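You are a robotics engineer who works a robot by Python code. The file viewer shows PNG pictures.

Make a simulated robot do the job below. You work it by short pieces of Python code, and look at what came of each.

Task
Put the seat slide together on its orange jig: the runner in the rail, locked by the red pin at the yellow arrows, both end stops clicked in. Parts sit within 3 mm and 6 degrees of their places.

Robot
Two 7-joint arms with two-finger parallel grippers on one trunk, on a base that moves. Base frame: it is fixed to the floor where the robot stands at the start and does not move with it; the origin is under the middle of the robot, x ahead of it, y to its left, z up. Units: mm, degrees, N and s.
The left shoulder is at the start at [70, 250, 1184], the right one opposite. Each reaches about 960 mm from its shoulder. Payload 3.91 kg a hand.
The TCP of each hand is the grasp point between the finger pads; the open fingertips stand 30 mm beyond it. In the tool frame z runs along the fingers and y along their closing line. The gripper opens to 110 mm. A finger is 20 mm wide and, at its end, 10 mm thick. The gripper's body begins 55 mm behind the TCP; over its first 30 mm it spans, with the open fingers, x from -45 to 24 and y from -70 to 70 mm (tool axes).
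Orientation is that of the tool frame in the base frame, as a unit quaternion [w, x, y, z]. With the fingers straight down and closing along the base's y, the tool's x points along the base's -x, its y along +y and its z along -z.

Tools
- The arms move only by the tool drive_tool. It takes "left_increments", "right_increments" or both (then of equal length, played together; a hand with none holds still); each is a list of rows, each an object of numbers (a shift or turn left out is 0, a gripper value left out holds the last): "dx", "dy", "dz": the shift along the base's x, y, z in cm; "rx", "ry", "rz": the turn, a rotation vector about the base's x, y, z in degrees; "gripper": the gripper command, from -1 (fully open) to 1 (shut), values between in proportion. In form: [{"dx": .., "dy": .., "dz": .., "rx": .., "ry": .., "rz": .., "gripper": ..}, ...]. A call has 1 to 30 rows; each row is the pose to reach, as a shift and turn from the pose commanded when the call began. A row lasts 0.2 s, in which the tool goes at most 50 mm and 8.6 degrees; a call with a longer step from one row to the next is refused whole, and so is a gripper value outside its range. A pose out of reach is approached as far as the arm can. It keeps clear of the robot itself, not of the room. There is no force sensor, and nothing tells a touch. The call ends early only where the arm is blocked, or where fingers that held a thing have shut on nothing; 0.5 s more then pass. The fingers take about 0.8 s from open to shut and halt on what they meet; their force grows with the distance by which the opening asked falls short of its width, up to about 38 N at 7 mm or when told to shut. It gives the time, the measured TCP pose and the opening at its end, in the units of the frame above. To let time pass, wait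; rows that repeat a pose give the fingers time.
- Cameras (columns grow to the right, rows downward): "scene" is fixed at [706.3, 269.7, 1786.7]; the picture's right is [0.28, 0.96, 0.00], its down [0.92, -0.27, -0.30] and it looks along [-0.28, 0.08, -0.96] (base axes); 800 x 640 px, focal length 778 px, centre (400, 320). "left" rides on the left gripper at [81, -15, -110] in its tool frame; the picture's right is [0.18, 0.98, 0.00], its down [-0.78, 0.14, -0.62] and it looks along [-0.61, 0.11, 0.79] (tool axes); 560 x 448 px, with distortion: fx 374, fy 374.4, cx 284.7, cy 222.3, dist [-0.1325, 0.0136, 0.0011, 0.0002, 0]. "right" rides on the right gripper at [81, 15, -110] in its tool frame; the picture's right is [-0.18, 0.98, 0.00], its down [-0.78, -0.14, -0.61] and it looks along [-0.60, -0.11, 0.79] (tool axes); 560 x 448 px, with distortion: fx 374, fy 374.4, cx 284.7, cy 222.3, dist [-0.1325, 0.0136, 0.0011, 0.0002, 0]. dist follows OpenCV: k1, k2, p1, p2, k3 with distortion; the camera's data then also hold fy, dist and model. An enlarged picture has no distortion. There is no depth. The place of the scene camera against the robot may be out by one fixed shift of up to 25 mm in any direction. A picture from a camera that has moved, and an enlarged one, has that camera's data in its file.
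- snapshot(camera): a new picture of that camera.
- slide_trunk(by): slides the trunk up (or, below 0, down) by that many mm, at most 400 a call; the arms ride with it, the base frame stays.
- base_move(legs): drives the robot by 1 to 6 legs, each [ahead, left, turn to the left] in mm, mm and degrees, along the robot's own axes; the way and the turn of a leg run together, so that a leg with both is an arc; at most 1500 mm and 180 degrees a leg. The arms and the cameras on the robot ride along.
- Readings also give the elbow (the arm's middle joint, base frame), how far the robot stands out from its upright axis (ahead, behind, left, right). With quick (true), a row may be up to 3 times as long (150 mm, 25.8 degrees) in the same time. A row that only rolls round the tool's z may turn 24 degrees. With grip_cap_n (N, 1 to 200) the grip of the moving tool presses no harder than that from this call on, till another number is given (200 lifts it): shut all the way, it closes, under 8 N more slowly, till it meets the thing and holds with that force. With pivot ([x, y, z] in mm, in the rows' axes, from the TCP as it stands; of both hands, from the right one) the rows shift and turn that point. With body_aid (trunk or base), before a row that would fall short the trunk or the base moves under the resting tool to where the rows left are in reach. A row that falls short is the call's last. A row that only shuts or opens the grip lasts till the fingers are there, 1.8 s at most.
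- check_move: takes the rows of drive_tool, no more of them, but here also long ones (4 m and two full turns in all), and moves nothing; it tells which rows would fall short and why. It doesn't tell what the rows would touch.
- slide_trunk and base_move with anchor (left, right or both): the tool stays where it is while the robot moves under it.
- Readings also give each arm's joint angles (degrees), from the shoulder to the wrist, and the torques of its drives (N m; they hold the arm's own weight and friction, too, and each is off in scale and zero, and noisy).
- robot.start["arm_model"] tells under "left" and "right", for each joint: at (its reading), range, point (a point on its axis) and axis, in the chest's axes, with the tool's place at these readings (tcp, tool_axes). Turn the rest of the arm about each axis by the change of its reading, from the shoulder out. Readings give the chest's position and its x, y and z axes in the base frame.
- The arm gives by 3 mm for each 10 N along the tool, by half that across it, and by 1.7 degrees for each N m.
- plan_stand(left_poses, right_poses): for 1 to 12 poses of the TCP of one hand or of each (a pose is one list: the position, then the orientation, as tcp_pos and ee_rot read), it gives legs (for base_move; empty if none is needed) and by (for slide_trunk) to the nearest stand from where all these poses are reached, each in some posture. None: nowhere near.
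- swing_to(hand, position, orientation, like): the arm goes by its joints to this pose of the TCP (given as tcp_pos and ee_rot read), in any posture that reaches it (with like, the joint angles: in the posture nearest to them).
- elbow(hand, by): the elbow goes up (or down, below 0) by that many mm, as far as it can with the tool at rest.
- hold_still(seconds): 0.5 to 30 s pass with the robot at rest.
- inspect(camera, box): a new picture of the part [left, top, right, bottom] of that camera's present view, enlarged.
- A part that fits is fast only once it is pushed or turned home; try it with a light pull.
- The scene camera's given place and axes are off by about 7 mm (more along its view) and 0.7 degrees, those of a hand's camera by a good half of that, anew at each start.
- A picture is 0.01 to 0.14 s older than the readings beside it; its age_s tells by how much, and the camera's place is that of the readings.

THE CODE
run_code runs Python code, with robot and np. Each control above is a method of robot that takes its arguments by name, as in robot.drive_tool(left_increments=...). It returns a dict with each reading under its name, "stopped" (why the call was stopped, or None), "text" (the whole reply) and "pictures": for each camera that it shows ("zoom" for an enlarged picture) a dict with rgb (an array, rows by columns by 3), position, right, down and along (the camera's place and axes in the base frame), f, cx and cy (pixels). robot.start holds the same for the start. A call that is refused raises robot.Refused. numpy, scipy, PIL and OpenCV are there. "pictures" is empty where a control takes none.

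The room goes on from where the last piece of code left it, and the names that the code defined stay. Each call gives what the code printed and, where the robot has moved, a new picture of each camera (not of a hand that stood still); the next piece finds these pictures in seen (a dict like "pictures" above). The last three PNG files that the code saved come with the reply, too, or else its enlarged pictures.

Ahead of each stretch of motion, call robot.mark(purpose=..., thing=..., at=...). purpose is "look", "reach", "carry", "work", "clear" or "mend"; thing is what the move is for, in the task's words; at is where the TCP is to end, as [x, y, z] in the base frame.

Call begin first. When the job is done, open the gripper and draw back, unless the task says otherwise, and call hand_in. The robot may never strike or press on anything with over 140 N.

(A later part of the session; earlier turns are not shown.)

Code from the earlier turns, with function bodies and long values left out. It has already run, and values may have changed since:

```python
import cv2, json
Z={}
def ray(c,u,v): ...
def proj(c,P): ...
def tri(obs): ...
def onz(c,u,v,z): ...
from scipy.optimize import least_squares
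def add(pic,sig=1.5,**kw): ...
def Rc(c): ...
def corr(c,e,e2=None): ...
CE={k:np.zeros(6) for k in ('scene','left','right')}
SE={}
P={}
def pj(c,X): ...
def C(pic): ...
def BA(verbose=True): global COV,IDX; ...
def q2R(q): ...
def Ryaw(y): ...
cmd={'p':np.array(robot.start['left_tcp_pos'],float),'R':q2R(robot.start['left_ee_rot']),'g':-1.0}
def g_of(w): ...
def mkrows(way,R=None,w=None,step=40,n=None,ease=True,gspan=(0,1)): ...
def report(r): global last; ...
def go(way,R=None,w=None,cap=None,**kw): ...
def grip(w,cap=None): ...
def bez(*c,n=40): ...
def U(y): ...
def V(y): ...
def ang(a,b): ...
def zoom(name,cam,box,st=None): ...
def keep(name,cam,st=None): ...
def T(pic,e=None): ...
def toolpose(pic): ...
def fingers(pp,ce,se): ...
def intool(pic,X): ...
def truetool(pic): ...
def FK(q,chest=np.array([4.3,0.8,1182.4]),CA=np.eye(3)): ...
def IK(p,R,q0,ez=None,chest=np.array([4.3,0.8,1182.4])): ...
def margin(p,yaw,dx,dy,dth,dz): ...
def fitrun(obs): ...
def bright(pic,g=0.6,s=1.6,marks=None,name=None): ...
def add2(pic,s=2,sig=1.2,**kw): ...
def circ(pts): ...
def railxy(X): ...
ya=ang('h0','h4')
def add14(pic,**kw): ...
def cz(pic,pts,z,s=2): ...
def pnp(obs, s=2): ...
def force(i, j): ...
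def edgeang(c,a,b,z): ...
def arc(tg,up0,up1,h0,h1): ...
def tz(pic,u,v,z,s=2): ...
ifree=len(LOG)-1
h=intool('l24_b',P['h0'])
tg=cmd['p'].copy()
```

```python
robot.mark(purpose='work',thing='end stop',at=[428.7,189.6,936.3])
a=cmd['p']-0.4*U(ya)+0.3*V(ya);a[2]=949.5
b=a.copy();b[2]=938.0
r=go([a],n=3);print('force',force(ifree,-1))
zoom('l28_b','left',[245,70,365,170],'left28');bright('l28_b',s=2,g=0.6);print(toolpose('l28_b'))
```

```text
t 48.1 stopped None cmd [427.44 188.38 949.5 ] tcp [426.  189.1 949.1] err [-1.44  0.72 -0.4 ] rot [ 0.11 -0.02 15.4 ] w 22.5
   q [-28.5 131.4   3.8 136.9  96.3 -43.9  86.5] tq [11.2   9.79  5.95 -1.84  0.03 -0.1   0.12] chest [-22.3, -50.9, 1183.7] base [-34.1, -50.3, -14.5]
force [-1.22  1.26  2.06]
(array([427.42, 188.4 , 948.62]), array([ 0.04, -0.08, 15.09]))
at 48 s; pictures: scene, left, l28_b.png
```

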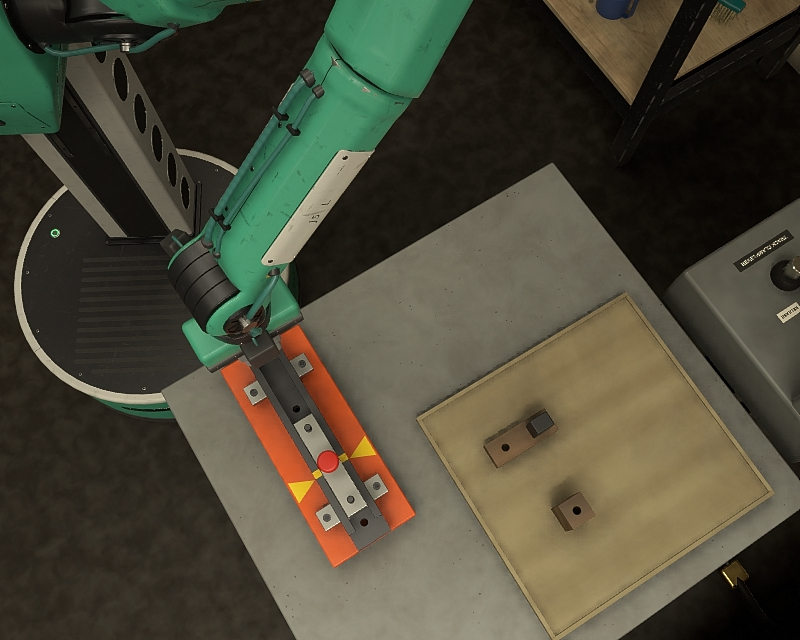

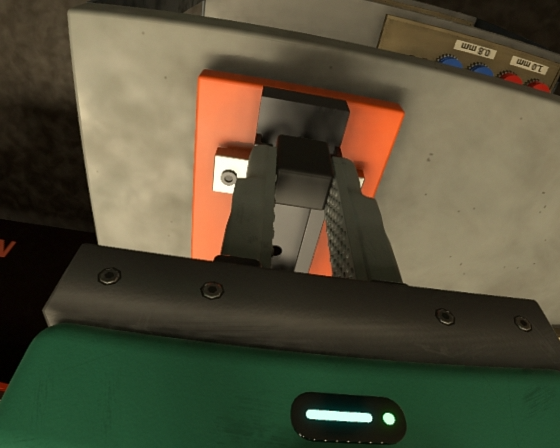

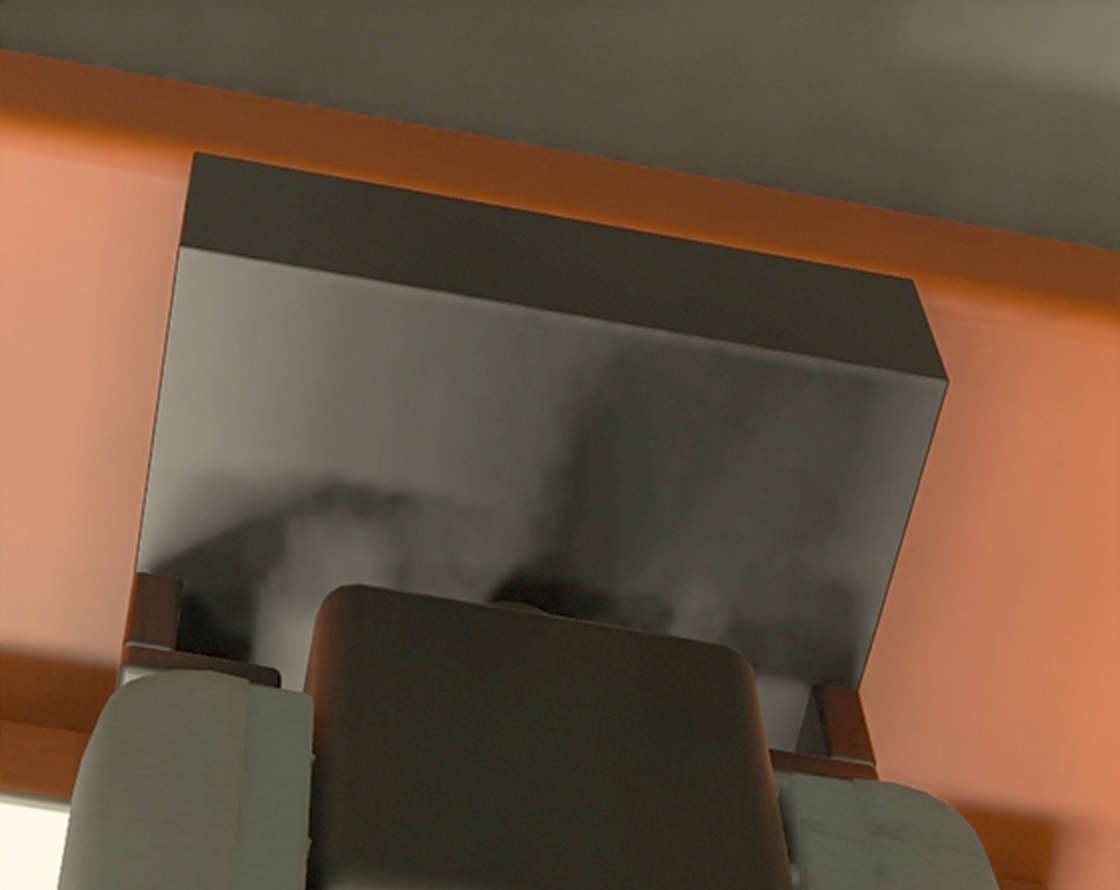

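```python
print(pnp([('l28_b','rail_nr',179,246),('l28_b','rail_nl',949,381)]))
h=intool('l28_b',P['h0']);print(h)
w1=cmd['p']-0.6*h[0]*U(ya)+0.5*(h[1]+0.15)*V(ya)+[0,0,-0.5]
tg=w1.copy();tg[2]=937.5
robot.mark(purpose='work',thing='end stop',at=[428.7,189.6,936.3])
r=go([w1,tg],n=4);print('force',force(ifree,-1))
zoom('l29_b','left',[245,70,365,170],'left29');bright('l29_b',s=2,g=0.6);print(toolpose('l29_b'))
```

```text
((array([426.44, 189.21, 948.93]), array([ 0.07, -0.06, 15.12])), np.float64(0.85))
[-2.27 -0.26 58.19]
t 49.2 stopped None cmd [428.76 188.68 937.5 ] tcp [429.5 189.8 936.6] err [ 0.74  1.12 -0.9 ] rot [ 0.1  -0.13 15.4 ] w 22.5
   q [-31.  131.5   4.  136.3  94.1 -42.7  87.8] tq [12.13 10.46  5.27 -1.14 -0.11 -0.06  0.22] chest [-22.0, -51.0, 1183.7] base [-34.0, -50.3, -14.5]
force [ 0.77 -1.09 -2.39]
(array([428.27, 189.39, 936.72]), array([ 0.02, -0.08, 15.2 ]))
at 49 s; pictures: scene, left, l29_b.png
```

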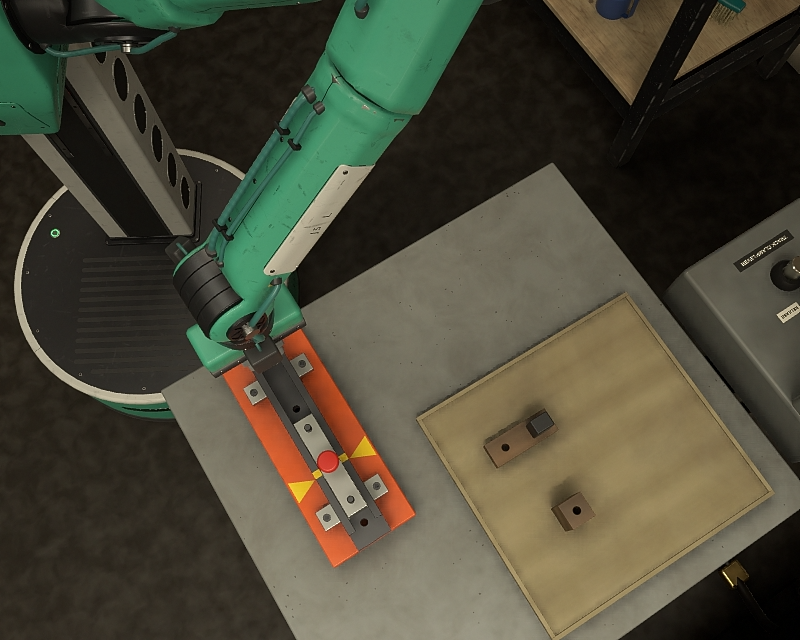

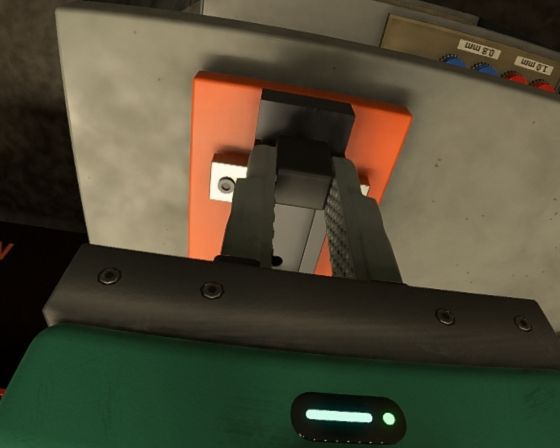

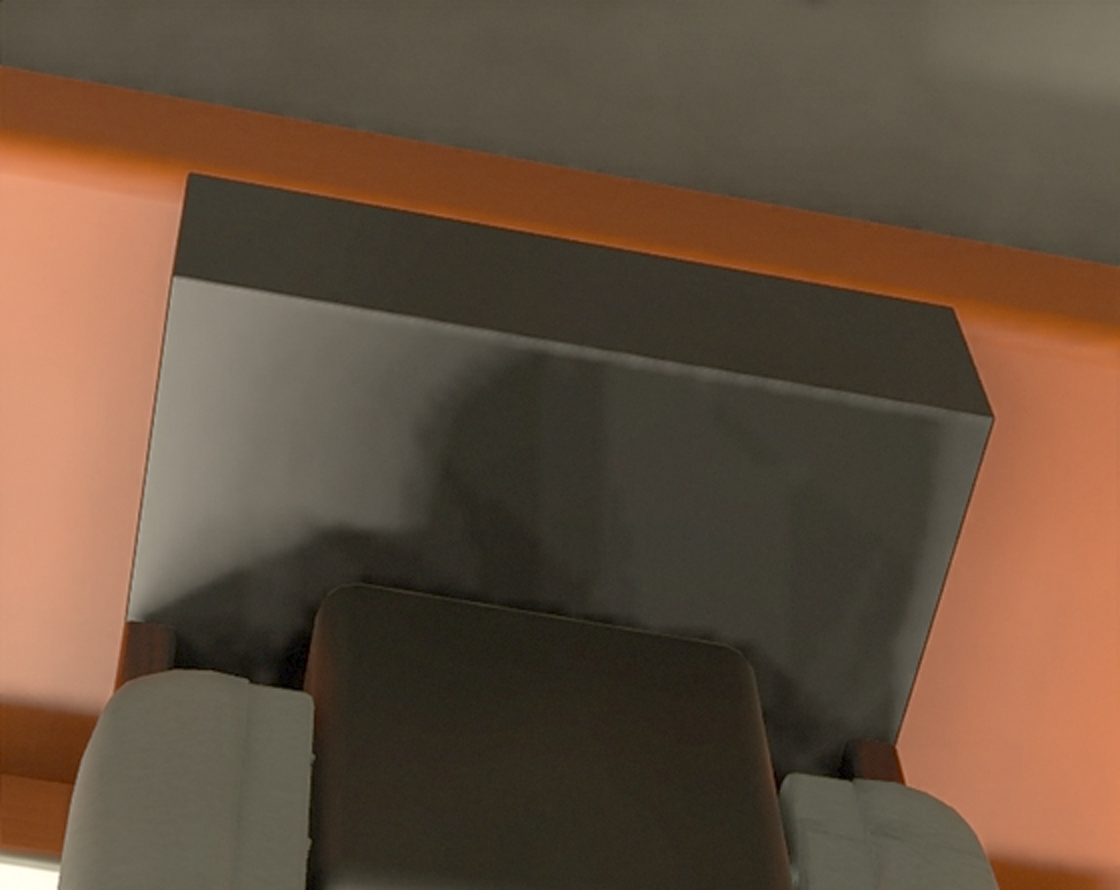

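```python
print(pnp([('l29_b','rail_nr',173,275),('l29_b','rail_nl',995,416)]));print(intool('l29_b',P['h0']))
tg=cmd['p'].copy();tg[2]=919.0
robot.mark(purpose='work',thing='end stop',at=[428.7,189.6,936.3])
r=go([tg],n=5);print('force',force(ifree,-1))
zoom('l30_b','left',[245,70,365,170],'left30');bright('l30_b',s=2,g=0.6);print(toolpose('l30_b'))
```

```text
((array([429.03, 189.9 , 937.12]), array([ 0.07, -0.11, 15.11])), np.float64(1.58))
[ 0.44 -0.23 46.37]
t 50.4 stopped None cmd [428.76 188.68 919.  ] tcp [428.7 189.  933.8] err [-0.06  0.32 14.8 ] rot [-0.08 -0.57 15.17] w 23.0
   q [-32.3 131.7   4.3 136.   92.5 -42.1  89. ] tq [-1.4   5.14 -1.81  2.8   0.52  1.42  0.05] chest [-26.5, -51.4, 1182.9] base [-34.0, -50.2, -14.5]
force [ 3.4   6.42 42.28]
(array([429.2 , 188.39, 934.45]), array([-0.02, -0.67, 15.19]))
at 50 s; pictures: scene, left, l30_b.png
```

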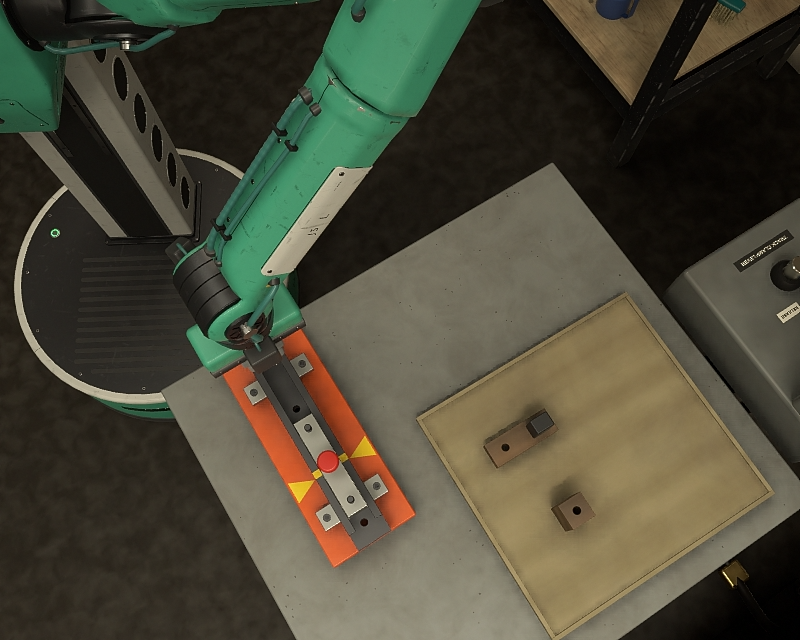

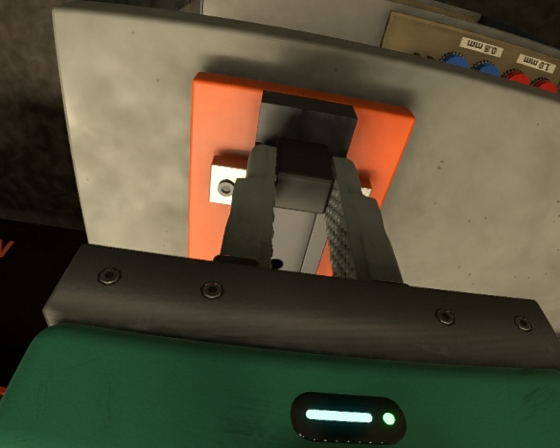

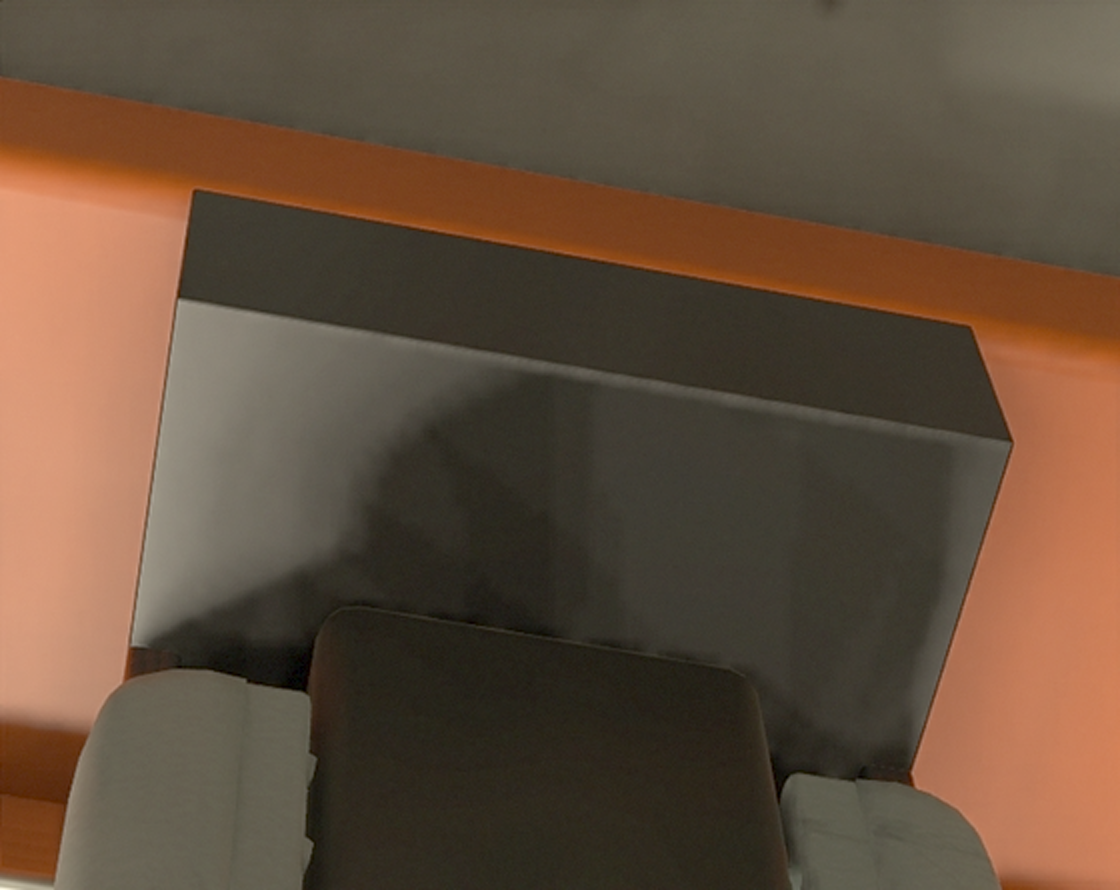

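```python
print(pnp([('l30_b','rail_nr',177,297),('l30_b','rail_nl',1013.5,442)]));print(intool('l30_b',P['h0']))
robot.mark(purpose='work',thing='end stop',at=[428.7,189.6,934.3])
p0=cmd['p'].copy();zs=[925,930,933,935,936.3]
r=robot.drive_tool(left_increments=[dict(dz=(z-p0[2])/10) for z in zs]);cmd['p'][2]=zs[-1];report(r)
print('force',force(ifree,-1))
zoom('l31_b','left',[245,70,365,170],'left31');bright('l31_b',s=2,g=0.6);print(toolpose('l31_b'))
```

```text
((array([428.89, 189.52, 933.8 ]), array([ 0.02, -0.67, 15.16])), np.float64(1.14))
[ 0.62  0.14 43.05]
t 51.8 stopped None cmd [428.76 188.68 936.3 ] tcp [428.4 190.2 935.8] err [-0.36  1.52 -0.5 ] rot [ 0.1  -0.13 15.29] w 22.8
   q [-31.3 131.4   4.2 136.2  93.9 -42.8  88. ] tq [11.27  9.59  5.87 -1.41 -0.02 -0.06  0.11] chest [-23.0, -50.4, 1182.7] base [-34.1, -50.3, -14.5]
force [-0.48  1.4   1.68]
(array([428.19, 189.11, 936.14]), array([ 0.02, -0.09, 15.22]))
at 52 s; pictures: scene, l31_b.png
```

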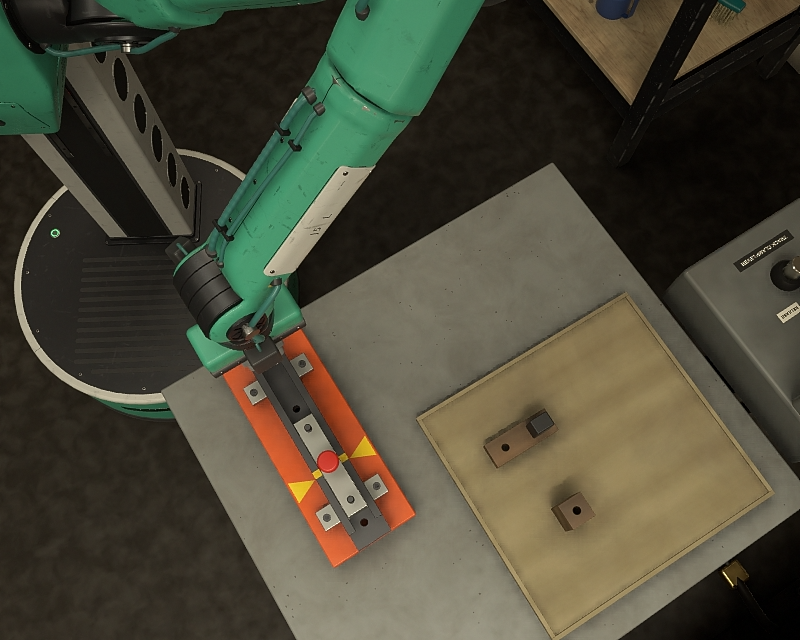

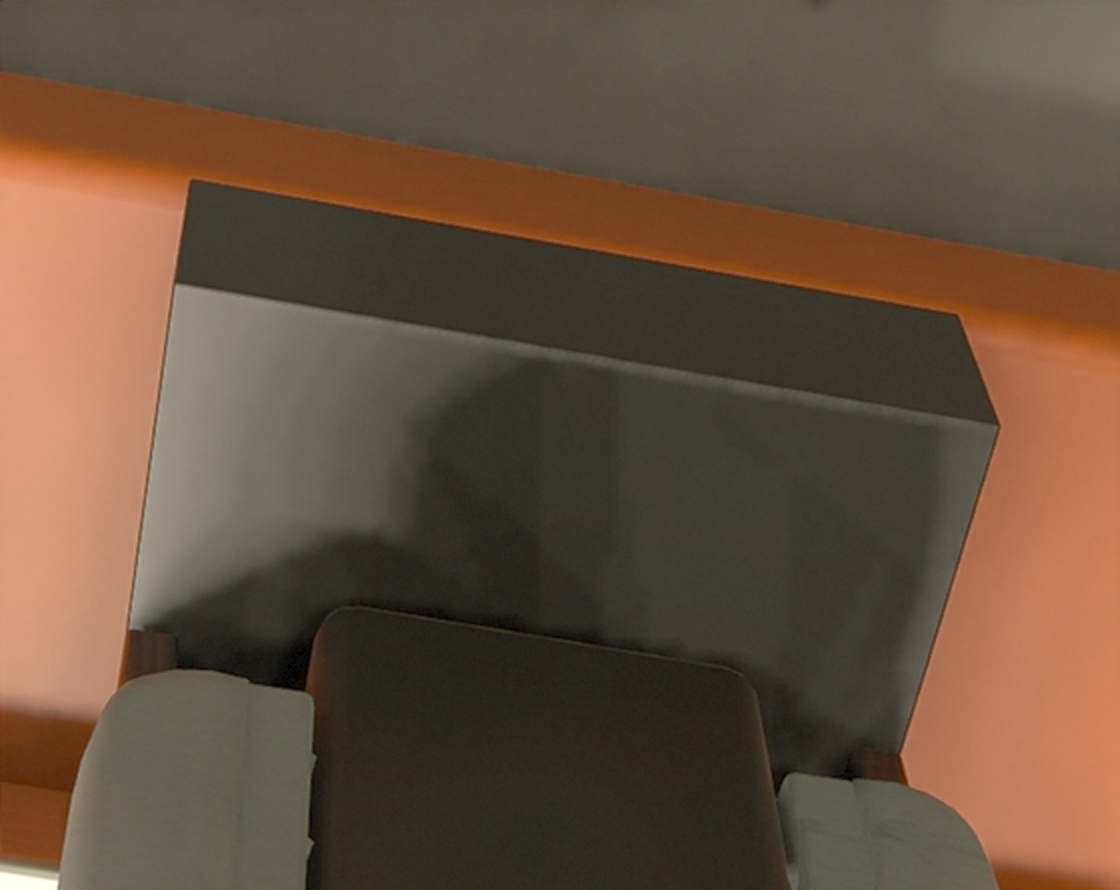

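```python
print(pnp([('l31_b','rail_nr',174,283),('l31_b','rail_nl',1000,426)]));print(intool('l31_b',P['h0']))
c=C('s_stop')
def sxy(u,v,z): d=onz(c,u,v,z)-P['sB'];return np.array([d@U(14.2),d@V(14.2)])
print('near edge',sxy(444,193,911.8),sxy(545,132,911.8),'far edge top',sxy(503,293,911.8),sxy(608,228,911.8),'left',sxy(558,135,912),sxy(612,214,912))
for z in (881,882.5,884): print(z,'bottom',sxy(406,243,z),sxy(458,322,z),sxy(472,324,z))
zoom('s_h4','scene',[344,503,384,543]);bright('s_h4',s=1,g=0.45)
zoom('s_sB','scene',[515,400,565,450]);bright('s_sB',s=1,g=0.5)
zoom('l31_w','left',[180,60,430,280],'left31');bright('l31_w',s=2,g=0.5)
```

```text
((array([429.  , 189.8 , 936.06]), array([ 0.05, -0.12, 15.16])), np.float64(1.02))
[ 0.39 -0.13 45.31]
near edge [-8.95 -8.9 ] [-8.74 10.07] far edge top [ 8.79 -9.86] [8.86 9.89] left [-7.28 11.49] [ 7.38 11.63]
881 bottom [ -7.53 -11.33] [  7.39 -11.33] [ 8.82 -9.58]
882.5 bottom [ -7.43 -11.67] [  7.47 -11.67] [ 8.89 -9.93]
884 bottom [ -7.33 -12.01] [  7.54 -12.01] [  8.97 -10.28]
at 52 s; pictures: s_h4.png, s_sB.png, l31_w.png
```

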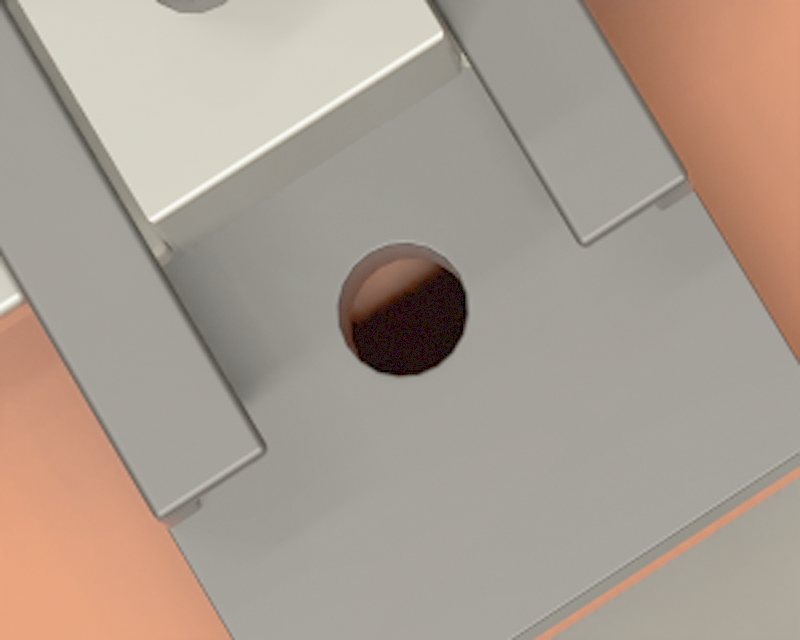

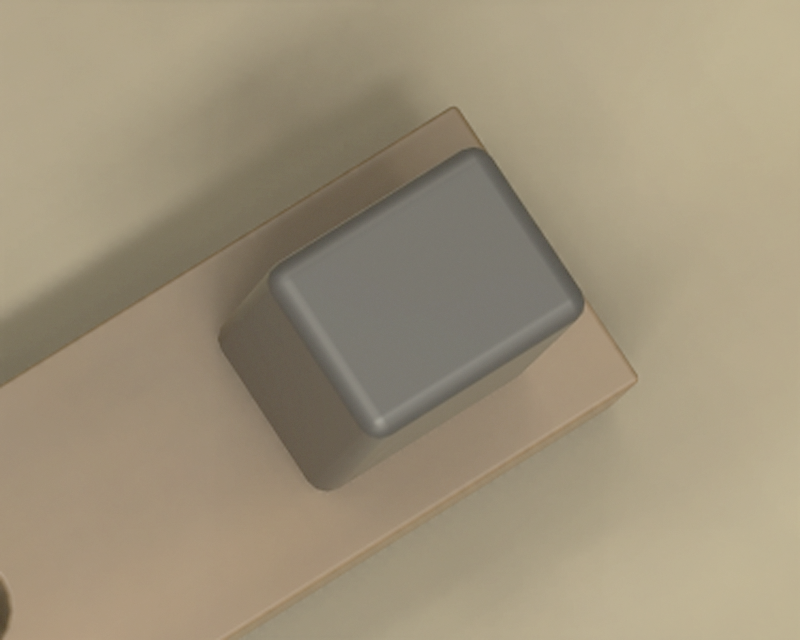

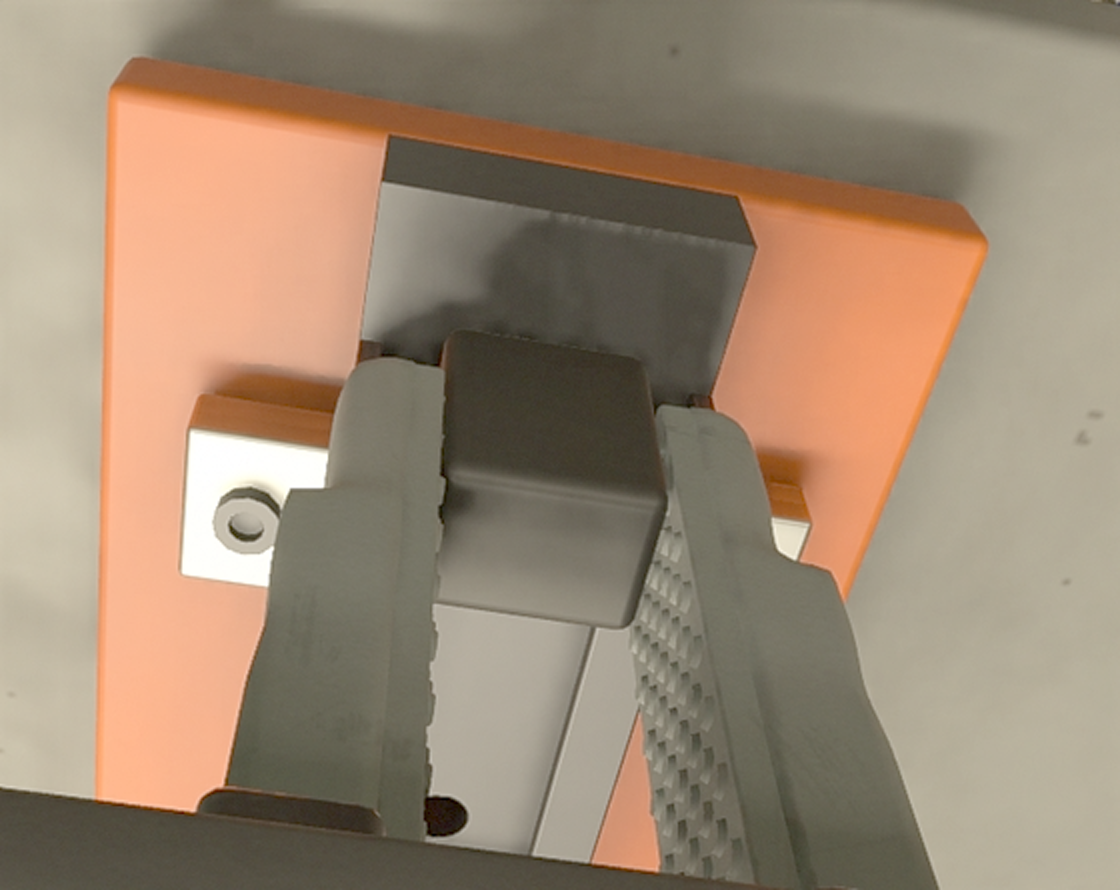

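```python
def mkref(pic,feats,s=2):
    uv=np.array([[(u+.5)/s-.5,(v+.5)/s-.5] for u,v,z in feats]);return dict(pic=pic,uv=uv,X=np.array([onz(C(pic),a,b,f[2]) for (a,b),f in zip(uv,feats)]))
REFN=mkref('l31_w',[(381,181,890.74),(757,247,890.74),(388,134,874.6),(738,197,874.6),(188,427,884.5),(179,575,884.5),(245,525,887.4),(110,92,874),(988,243,874)])
def gray(im):
    g=(im.astype(np.float32)/255)**0.5; return g
def track(ref,pic,hw=9,sr=16):
    A=gray(Z[ref['pic']]['rgb']);B=gray(Z[pic]['rgb']);pr=pj(corr(Z[pic],CE['left']),ref['X']);obs=[]
    for (u,v),(a,b),X in zip(ref['uv'],pr,ref['X']):
        t=cv2.getRectSubPix(A,(2*hw+1,2*hw+1),(float(u),float(v)));a=round(a);b=round(b)
        w=cv2.getRectSubPix(B,(2*(hw+sr)+1,2*(hw+sr)+1),(float(a),float(b)))
        m=cv2.matchTemplate(cv2.resize(w,None,fx=5,fy=5,interpolation=cv2.INTER_CUBIC),cv2.resize(t,None,fx=5,fy=5,interpolation=cv2.INTER_CUBIC),cv2.TM_CCOEFF_NORMED)
        _,mx,_,loc=cv2.minMaxLoc(m)
        if mx>0.9: obs.append((X,a+loc[0]/5-sr,b+loc[1]/5-sr))
    X=np.array([o[0] for o in obs]);uv=np.array([o[1:] for o in obs])
    so=least_squares(lambda x:np.r_[((pj(corr(Z[pic],CE['left'],x),X)-uv)/0.15).ravel(),x/[1,1,1,.1,.1,.1]],np.zeros(6),loss='soft_l1')
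    SE[Z[pic]['st']]=so.x;return truetool(pic),len(obs),round(so.cost,1)
NP=[31]
def meas(ref=None,hole='h0',show=False):
    NP[0]+=1;n='l%d_w'%NP[0];zoom(n,'left',[180,60,430,280],'left%d'%NP[0])
    print('  ',n,track(ref or REFN,n),'hole in tool',intool(n,P[hole]),'force',force(ifree,-1))
    if show: bright(n,s=2,g=0.5)
    return n
print(track(REFN,'l31_w'))
robot.mark(purpose='work',thing='end stop',at=[428.7,189.6,946.])
for z in (939.5,943):
    tg=cmd['p'].copy();tg[2]=z;go([tg],n=1);meas(show=z>940)
```

```text
((array([429.01, 189.83, 936.07]), array([ 0.02, -0.11, 15.15])), 9, np.float64(1.4))
t 52.5 stopped None cmd [428.76 188.68 939.5 ] tcp [429.  190.1 940.7] err [0.24 1.42 1.2 ] rot [ 0.11 -0.02 15.29] w 22.8
   q [-30.7 131.3   4.1 136.3  94.5 -43.1  87.5] tq [11.41 10.48  5.69 -1.59 -0.14  0.04  0.16] chest [-22.9, -50.2, 1182.7] base [-34.0, -50.2, -14.5]
   l32_w ((array([428.97, 189.95, 939.13]), array([-0.05, -0.05, 15.2 ])), 9, np.float64(3.7)) hole in tool [ 0.35 -0.21 48.39] force [-0.57  0.3   0.54]
t 53.0 stopped None cmd [428.76 188.68 943.  ] tcp [428.3 190.7 943.8] err [-0.46  2.02  0.8 ] rot [-0.24 -0.08 15.4 ] w 22.8
   q [-29.8 131.    3.8 136.5  94.9 -43.4  87. ] tq [11.47  9.87  5.02 -1.33 -0.18 -0.38  0.19] chest [-22.9, -50.4, 1182.7] base [-34.0, -50.3, -14.5]
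   l33_w ((array([428.74, 190.38, 942.28]), array([-0.15, -0.07, 15.22])), 9, np.float64(5.2)) hole in tool [ 0.26 -0.58 51.54] force [ 0.3  -1.07  0.21]
at 53 s; pictures: scene, left, l33_w.png
```

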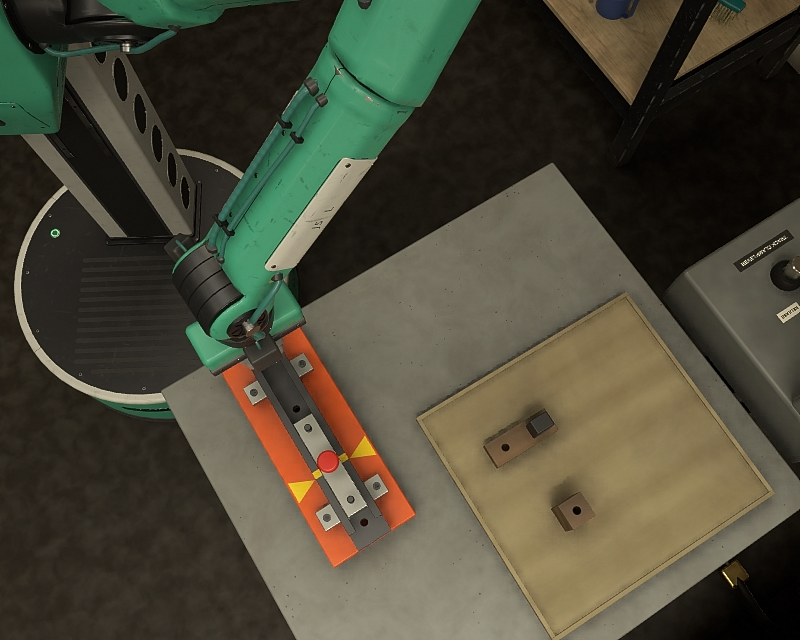

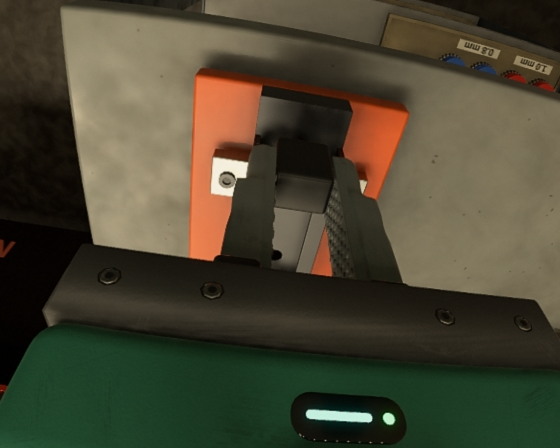

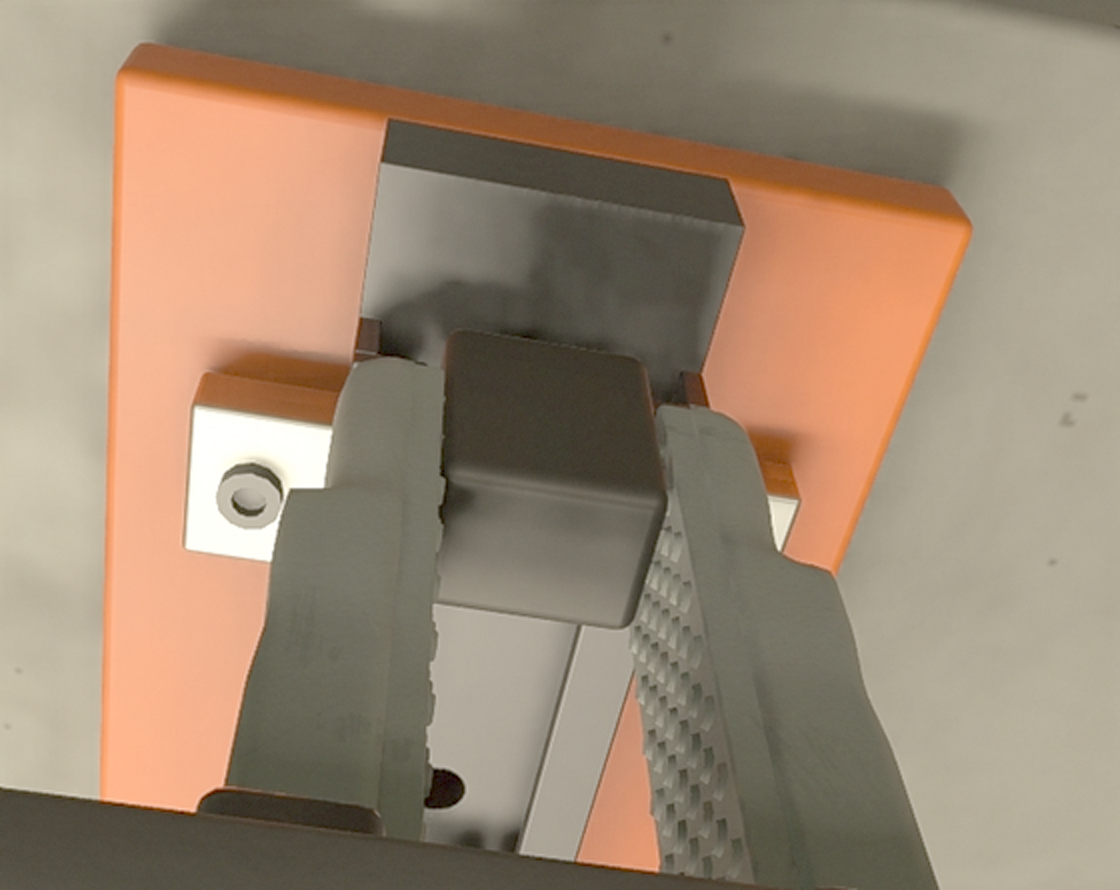

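```python
robot.mark(purpose='work',thing='end stop',at=[429.,189.8,947.5])
a=cmd['p']+0.4*U(ya);a[2]=962;b=a.copy();b[2]=947.5
go([a,b],n=5);meas(show=True)
```

```text
t 54.4 stopped None cmd [429.15 188.79 947.5 ] tcp [427.7 191.2 946.5] err [-1.45  2.41 -1.  ] rot [ 0.1  -0.13 15.17] w 22.8
   q [-28.9 131.5   3.3 136.6  95.9 -43.4  86.4] tq [11.33  9.73  5.13 -0.74 -0.16  0.05  0.17] chest [-22.7, -50.3, 1182.6] base [-34.0, -50.3, -14.5]
   l34_w ((array([428.07, 191.35, 946.03]), array([ 0.05, -0.13, 15.15])), 9, np.float64(4.4)) hole in tool [-0.07 -1.88 55.29] force [0.9  0.37 0.76]
at 54 s; pictures: scene, left, l34_w.png
```

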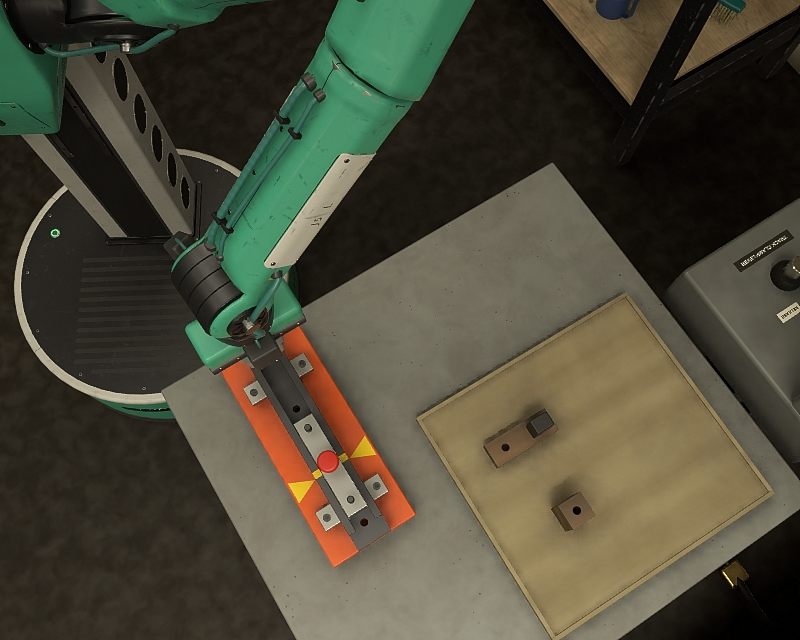

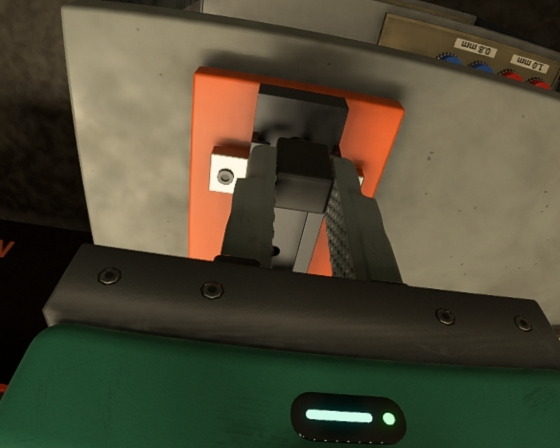

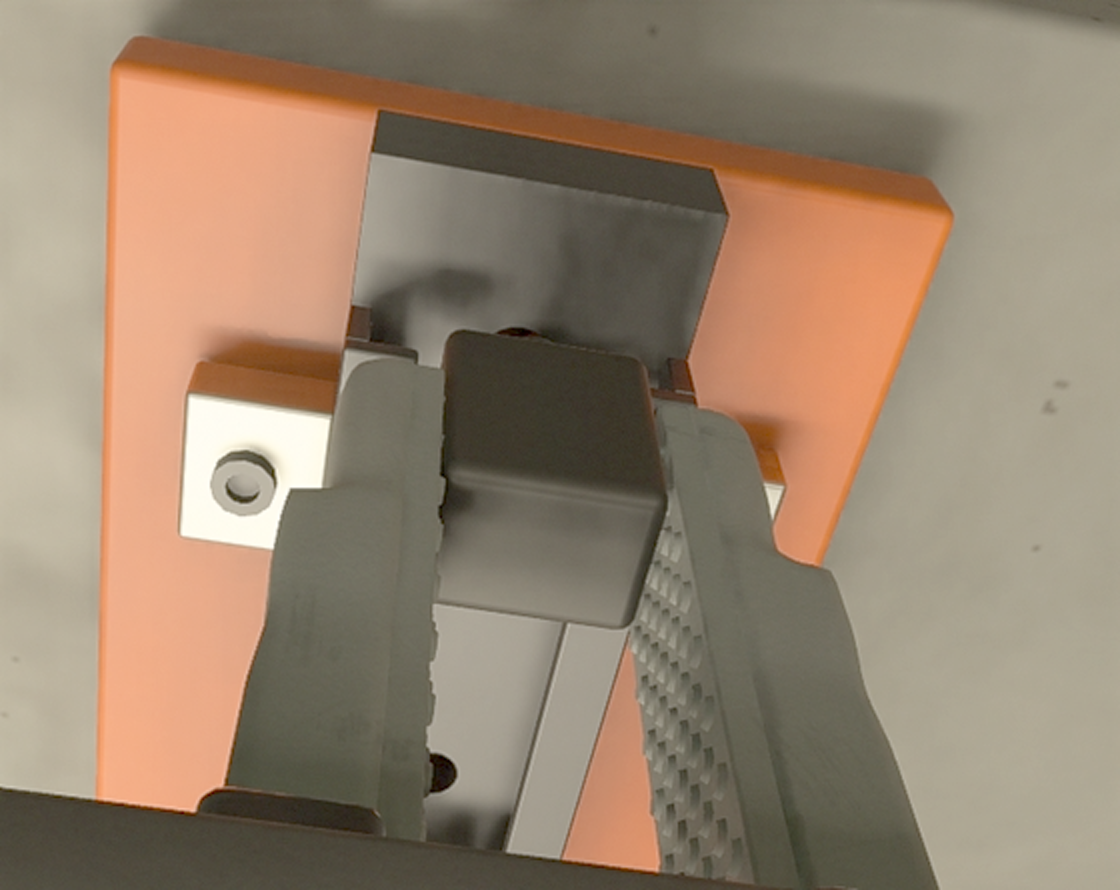

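```python
robot.mark(purpose='work',thing='end stop',at=[429.,189.8,933.8])
go([cmd['p']-1.4*V(ya)+0.4*U(ya)+[0,0,0.3]],n=1);n=meas()
h=intool(n,P['h0'])
if abs(h[0]-0.6)<1 and abs(h[1]+0.1)<0.9:
    tg=cmd['p']+0.5*(h[1]+0.1)*V(ya);tg[2]=930.0
    go([tg],n=5);meas(show=True)
```

```text
t 54.8 stopped None cmd [429.9  187.54 947.8 ] tcp [427.5 190.5 946.5] err [-2.4   2.96 -1.3 ] rot [ 0.    0.   15.17] w 22.8
   q [-29.2 131.7   3.7 136.5  96.  -43.4  86.5] tq [11.47 10.29  5.92 -1.06 -0.14 -0.01  0.15] chest [-22.8, -50.3, 1182.6] base [-34.0, -50.3, -14.5]
   l35_w ((array([428.39, 190.08, 945.78]), array([ 0.05, -0.04, 15.19])), 9, np.float64(3.8)) hole in tool [-0.18 -0.56 55.04] force [ 0.32  0.89 -0.23]
t 56.1 stopped None cmd [429.96 187.32 930.  ] tcp [427.7 189.4 935. ] err [-2.26  2.08  5.  ] rot [ 0.05 -0.47 15.29] w 22.8
   q [-32.  132.    4.1 136.1  93.  -41.9  88.8] tq [ 8.75  8.49  4.74 -2.38 -0.18  0.8   0.15] chest [-24.5, -50.8, 1182.9] base [-34.1, -50.2, -14.5]
   l36_w ((array([429.01, 189.67, 933.73]), array([ 0.  , -0.39, 15.17])), 9, np.float64(2.6)) hole in tool [ 0.57  0.03 42.98] force [-3.73  3.78 13.73]
at 56 s; pictures: scene, left, l36_w.png
```

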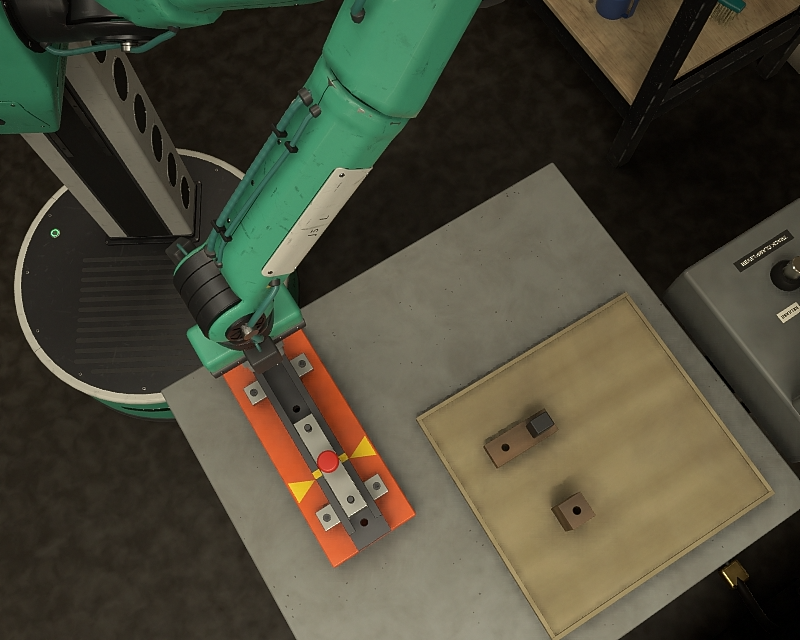

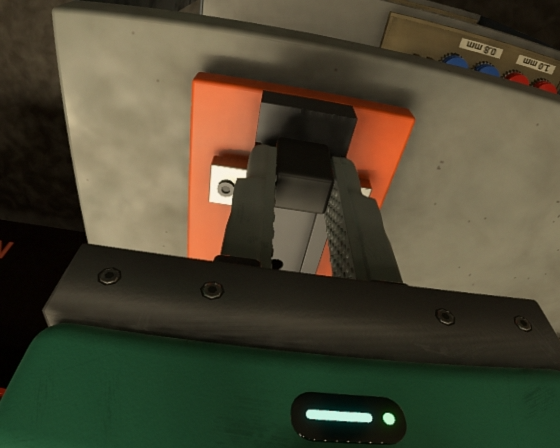

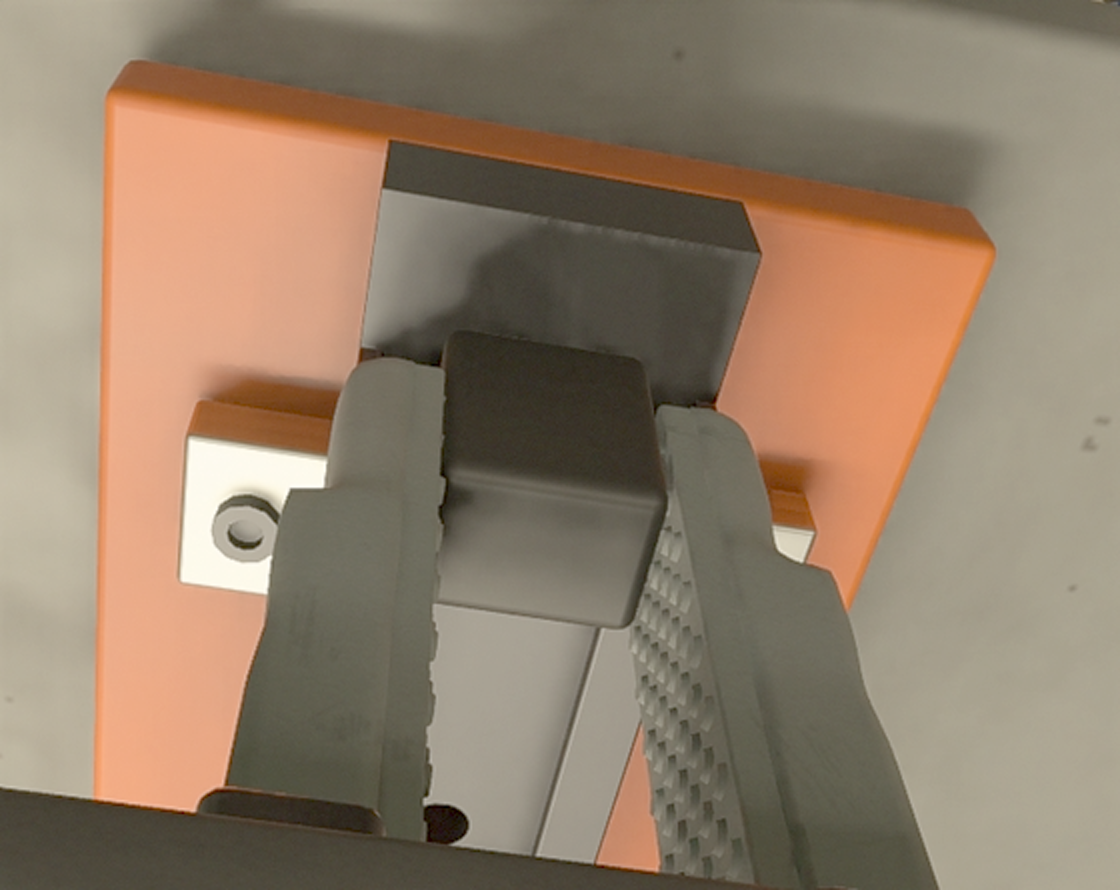

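```python
robot.mark(purpose='work',thing='end stop',at=[429.,189.8,933.8])
for z in (934.5,935.5,936.3):
    go([np.array([429.5,187.8,z])],n=2 if z<935 else 1);n=meas()
    if intool(n,P['h0'])[2]>43.6: break
```

```text
t 56.7 stopped None cmd [429.5 187.8 934.5] tcp [427.7 189.5 935. ] err [-1.8  1.7  0.5] rot [ 0.05 -0.47 15.29] w 22.8
   q [-31.6 131.9   3.9 136.3  93.  -41.9  88.9] tq [12.18  9.39  5.19 -0.2   0.04 -0.2   0.23] chest [-21.3, -50.1, 1182.8] base [-34.1, -50.3, -14.5]
   l37_w ((array([428.96, 189.68, 933.75]), array([-0.02, -0.44, 15.17])), 9, np.float64(2.5)) hole in tool [ 0.55  0.02 43.  ] force [ 2.39 -0.35 -2.78]
t 57.0 stopped None cmd [429.5 187.8 935.5] tcp [427.7 189.5 935. ] err [-1.8  1.7 -0.5] rot [ 0.05 -0.47 15.29] w 22.8
   q [-31.5 131.9   3.8 136.4  92.8 -41.9  89. ] tq [12.82 10.3   5.33 -0.31  0.1  -0.4   0.21] chest [-20.8, -50.2, 1182.8] base [-34.0, -50.3, -14.5]
   l38_w ((array([428.93, 189.69, 933.77]), array([-0.03, -0.46, 15.17])), 9, np.float64(2.3)) hole in tool [ 0.55  0.02 43.02] force [ 2.81 -1.82 -6.15]
t 57.4 stopped None cmd [429.5 187.8 936.3] tcp [427.7 189.5 935. ] err [-1.8  1.7 -1.3] rot [ 0.05 -0.47 15.29] w 22.8
   q [-31.5 131.9   3.8 136.5  92.8 -41.9  89. ] tq [13.69 10.66  6.55 -1.91 -0.05 -0.3   0.16] chest [-22.1, -51.1, 1182.2] base [-34.0, -50.3, -14.5]
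   l39_w ((array([428.96, 189.68, 933.75]), array([-0.02, -0.44, 15.17])), 9, np.float64(2.5)) hole in tool [ 0.55  0.02 43.  ] force [-0.3  -0.99 -6.79]
at 57 s; pictures: scene, 169_zoom.png, 171_zoom.png, 173_zoom.png
```

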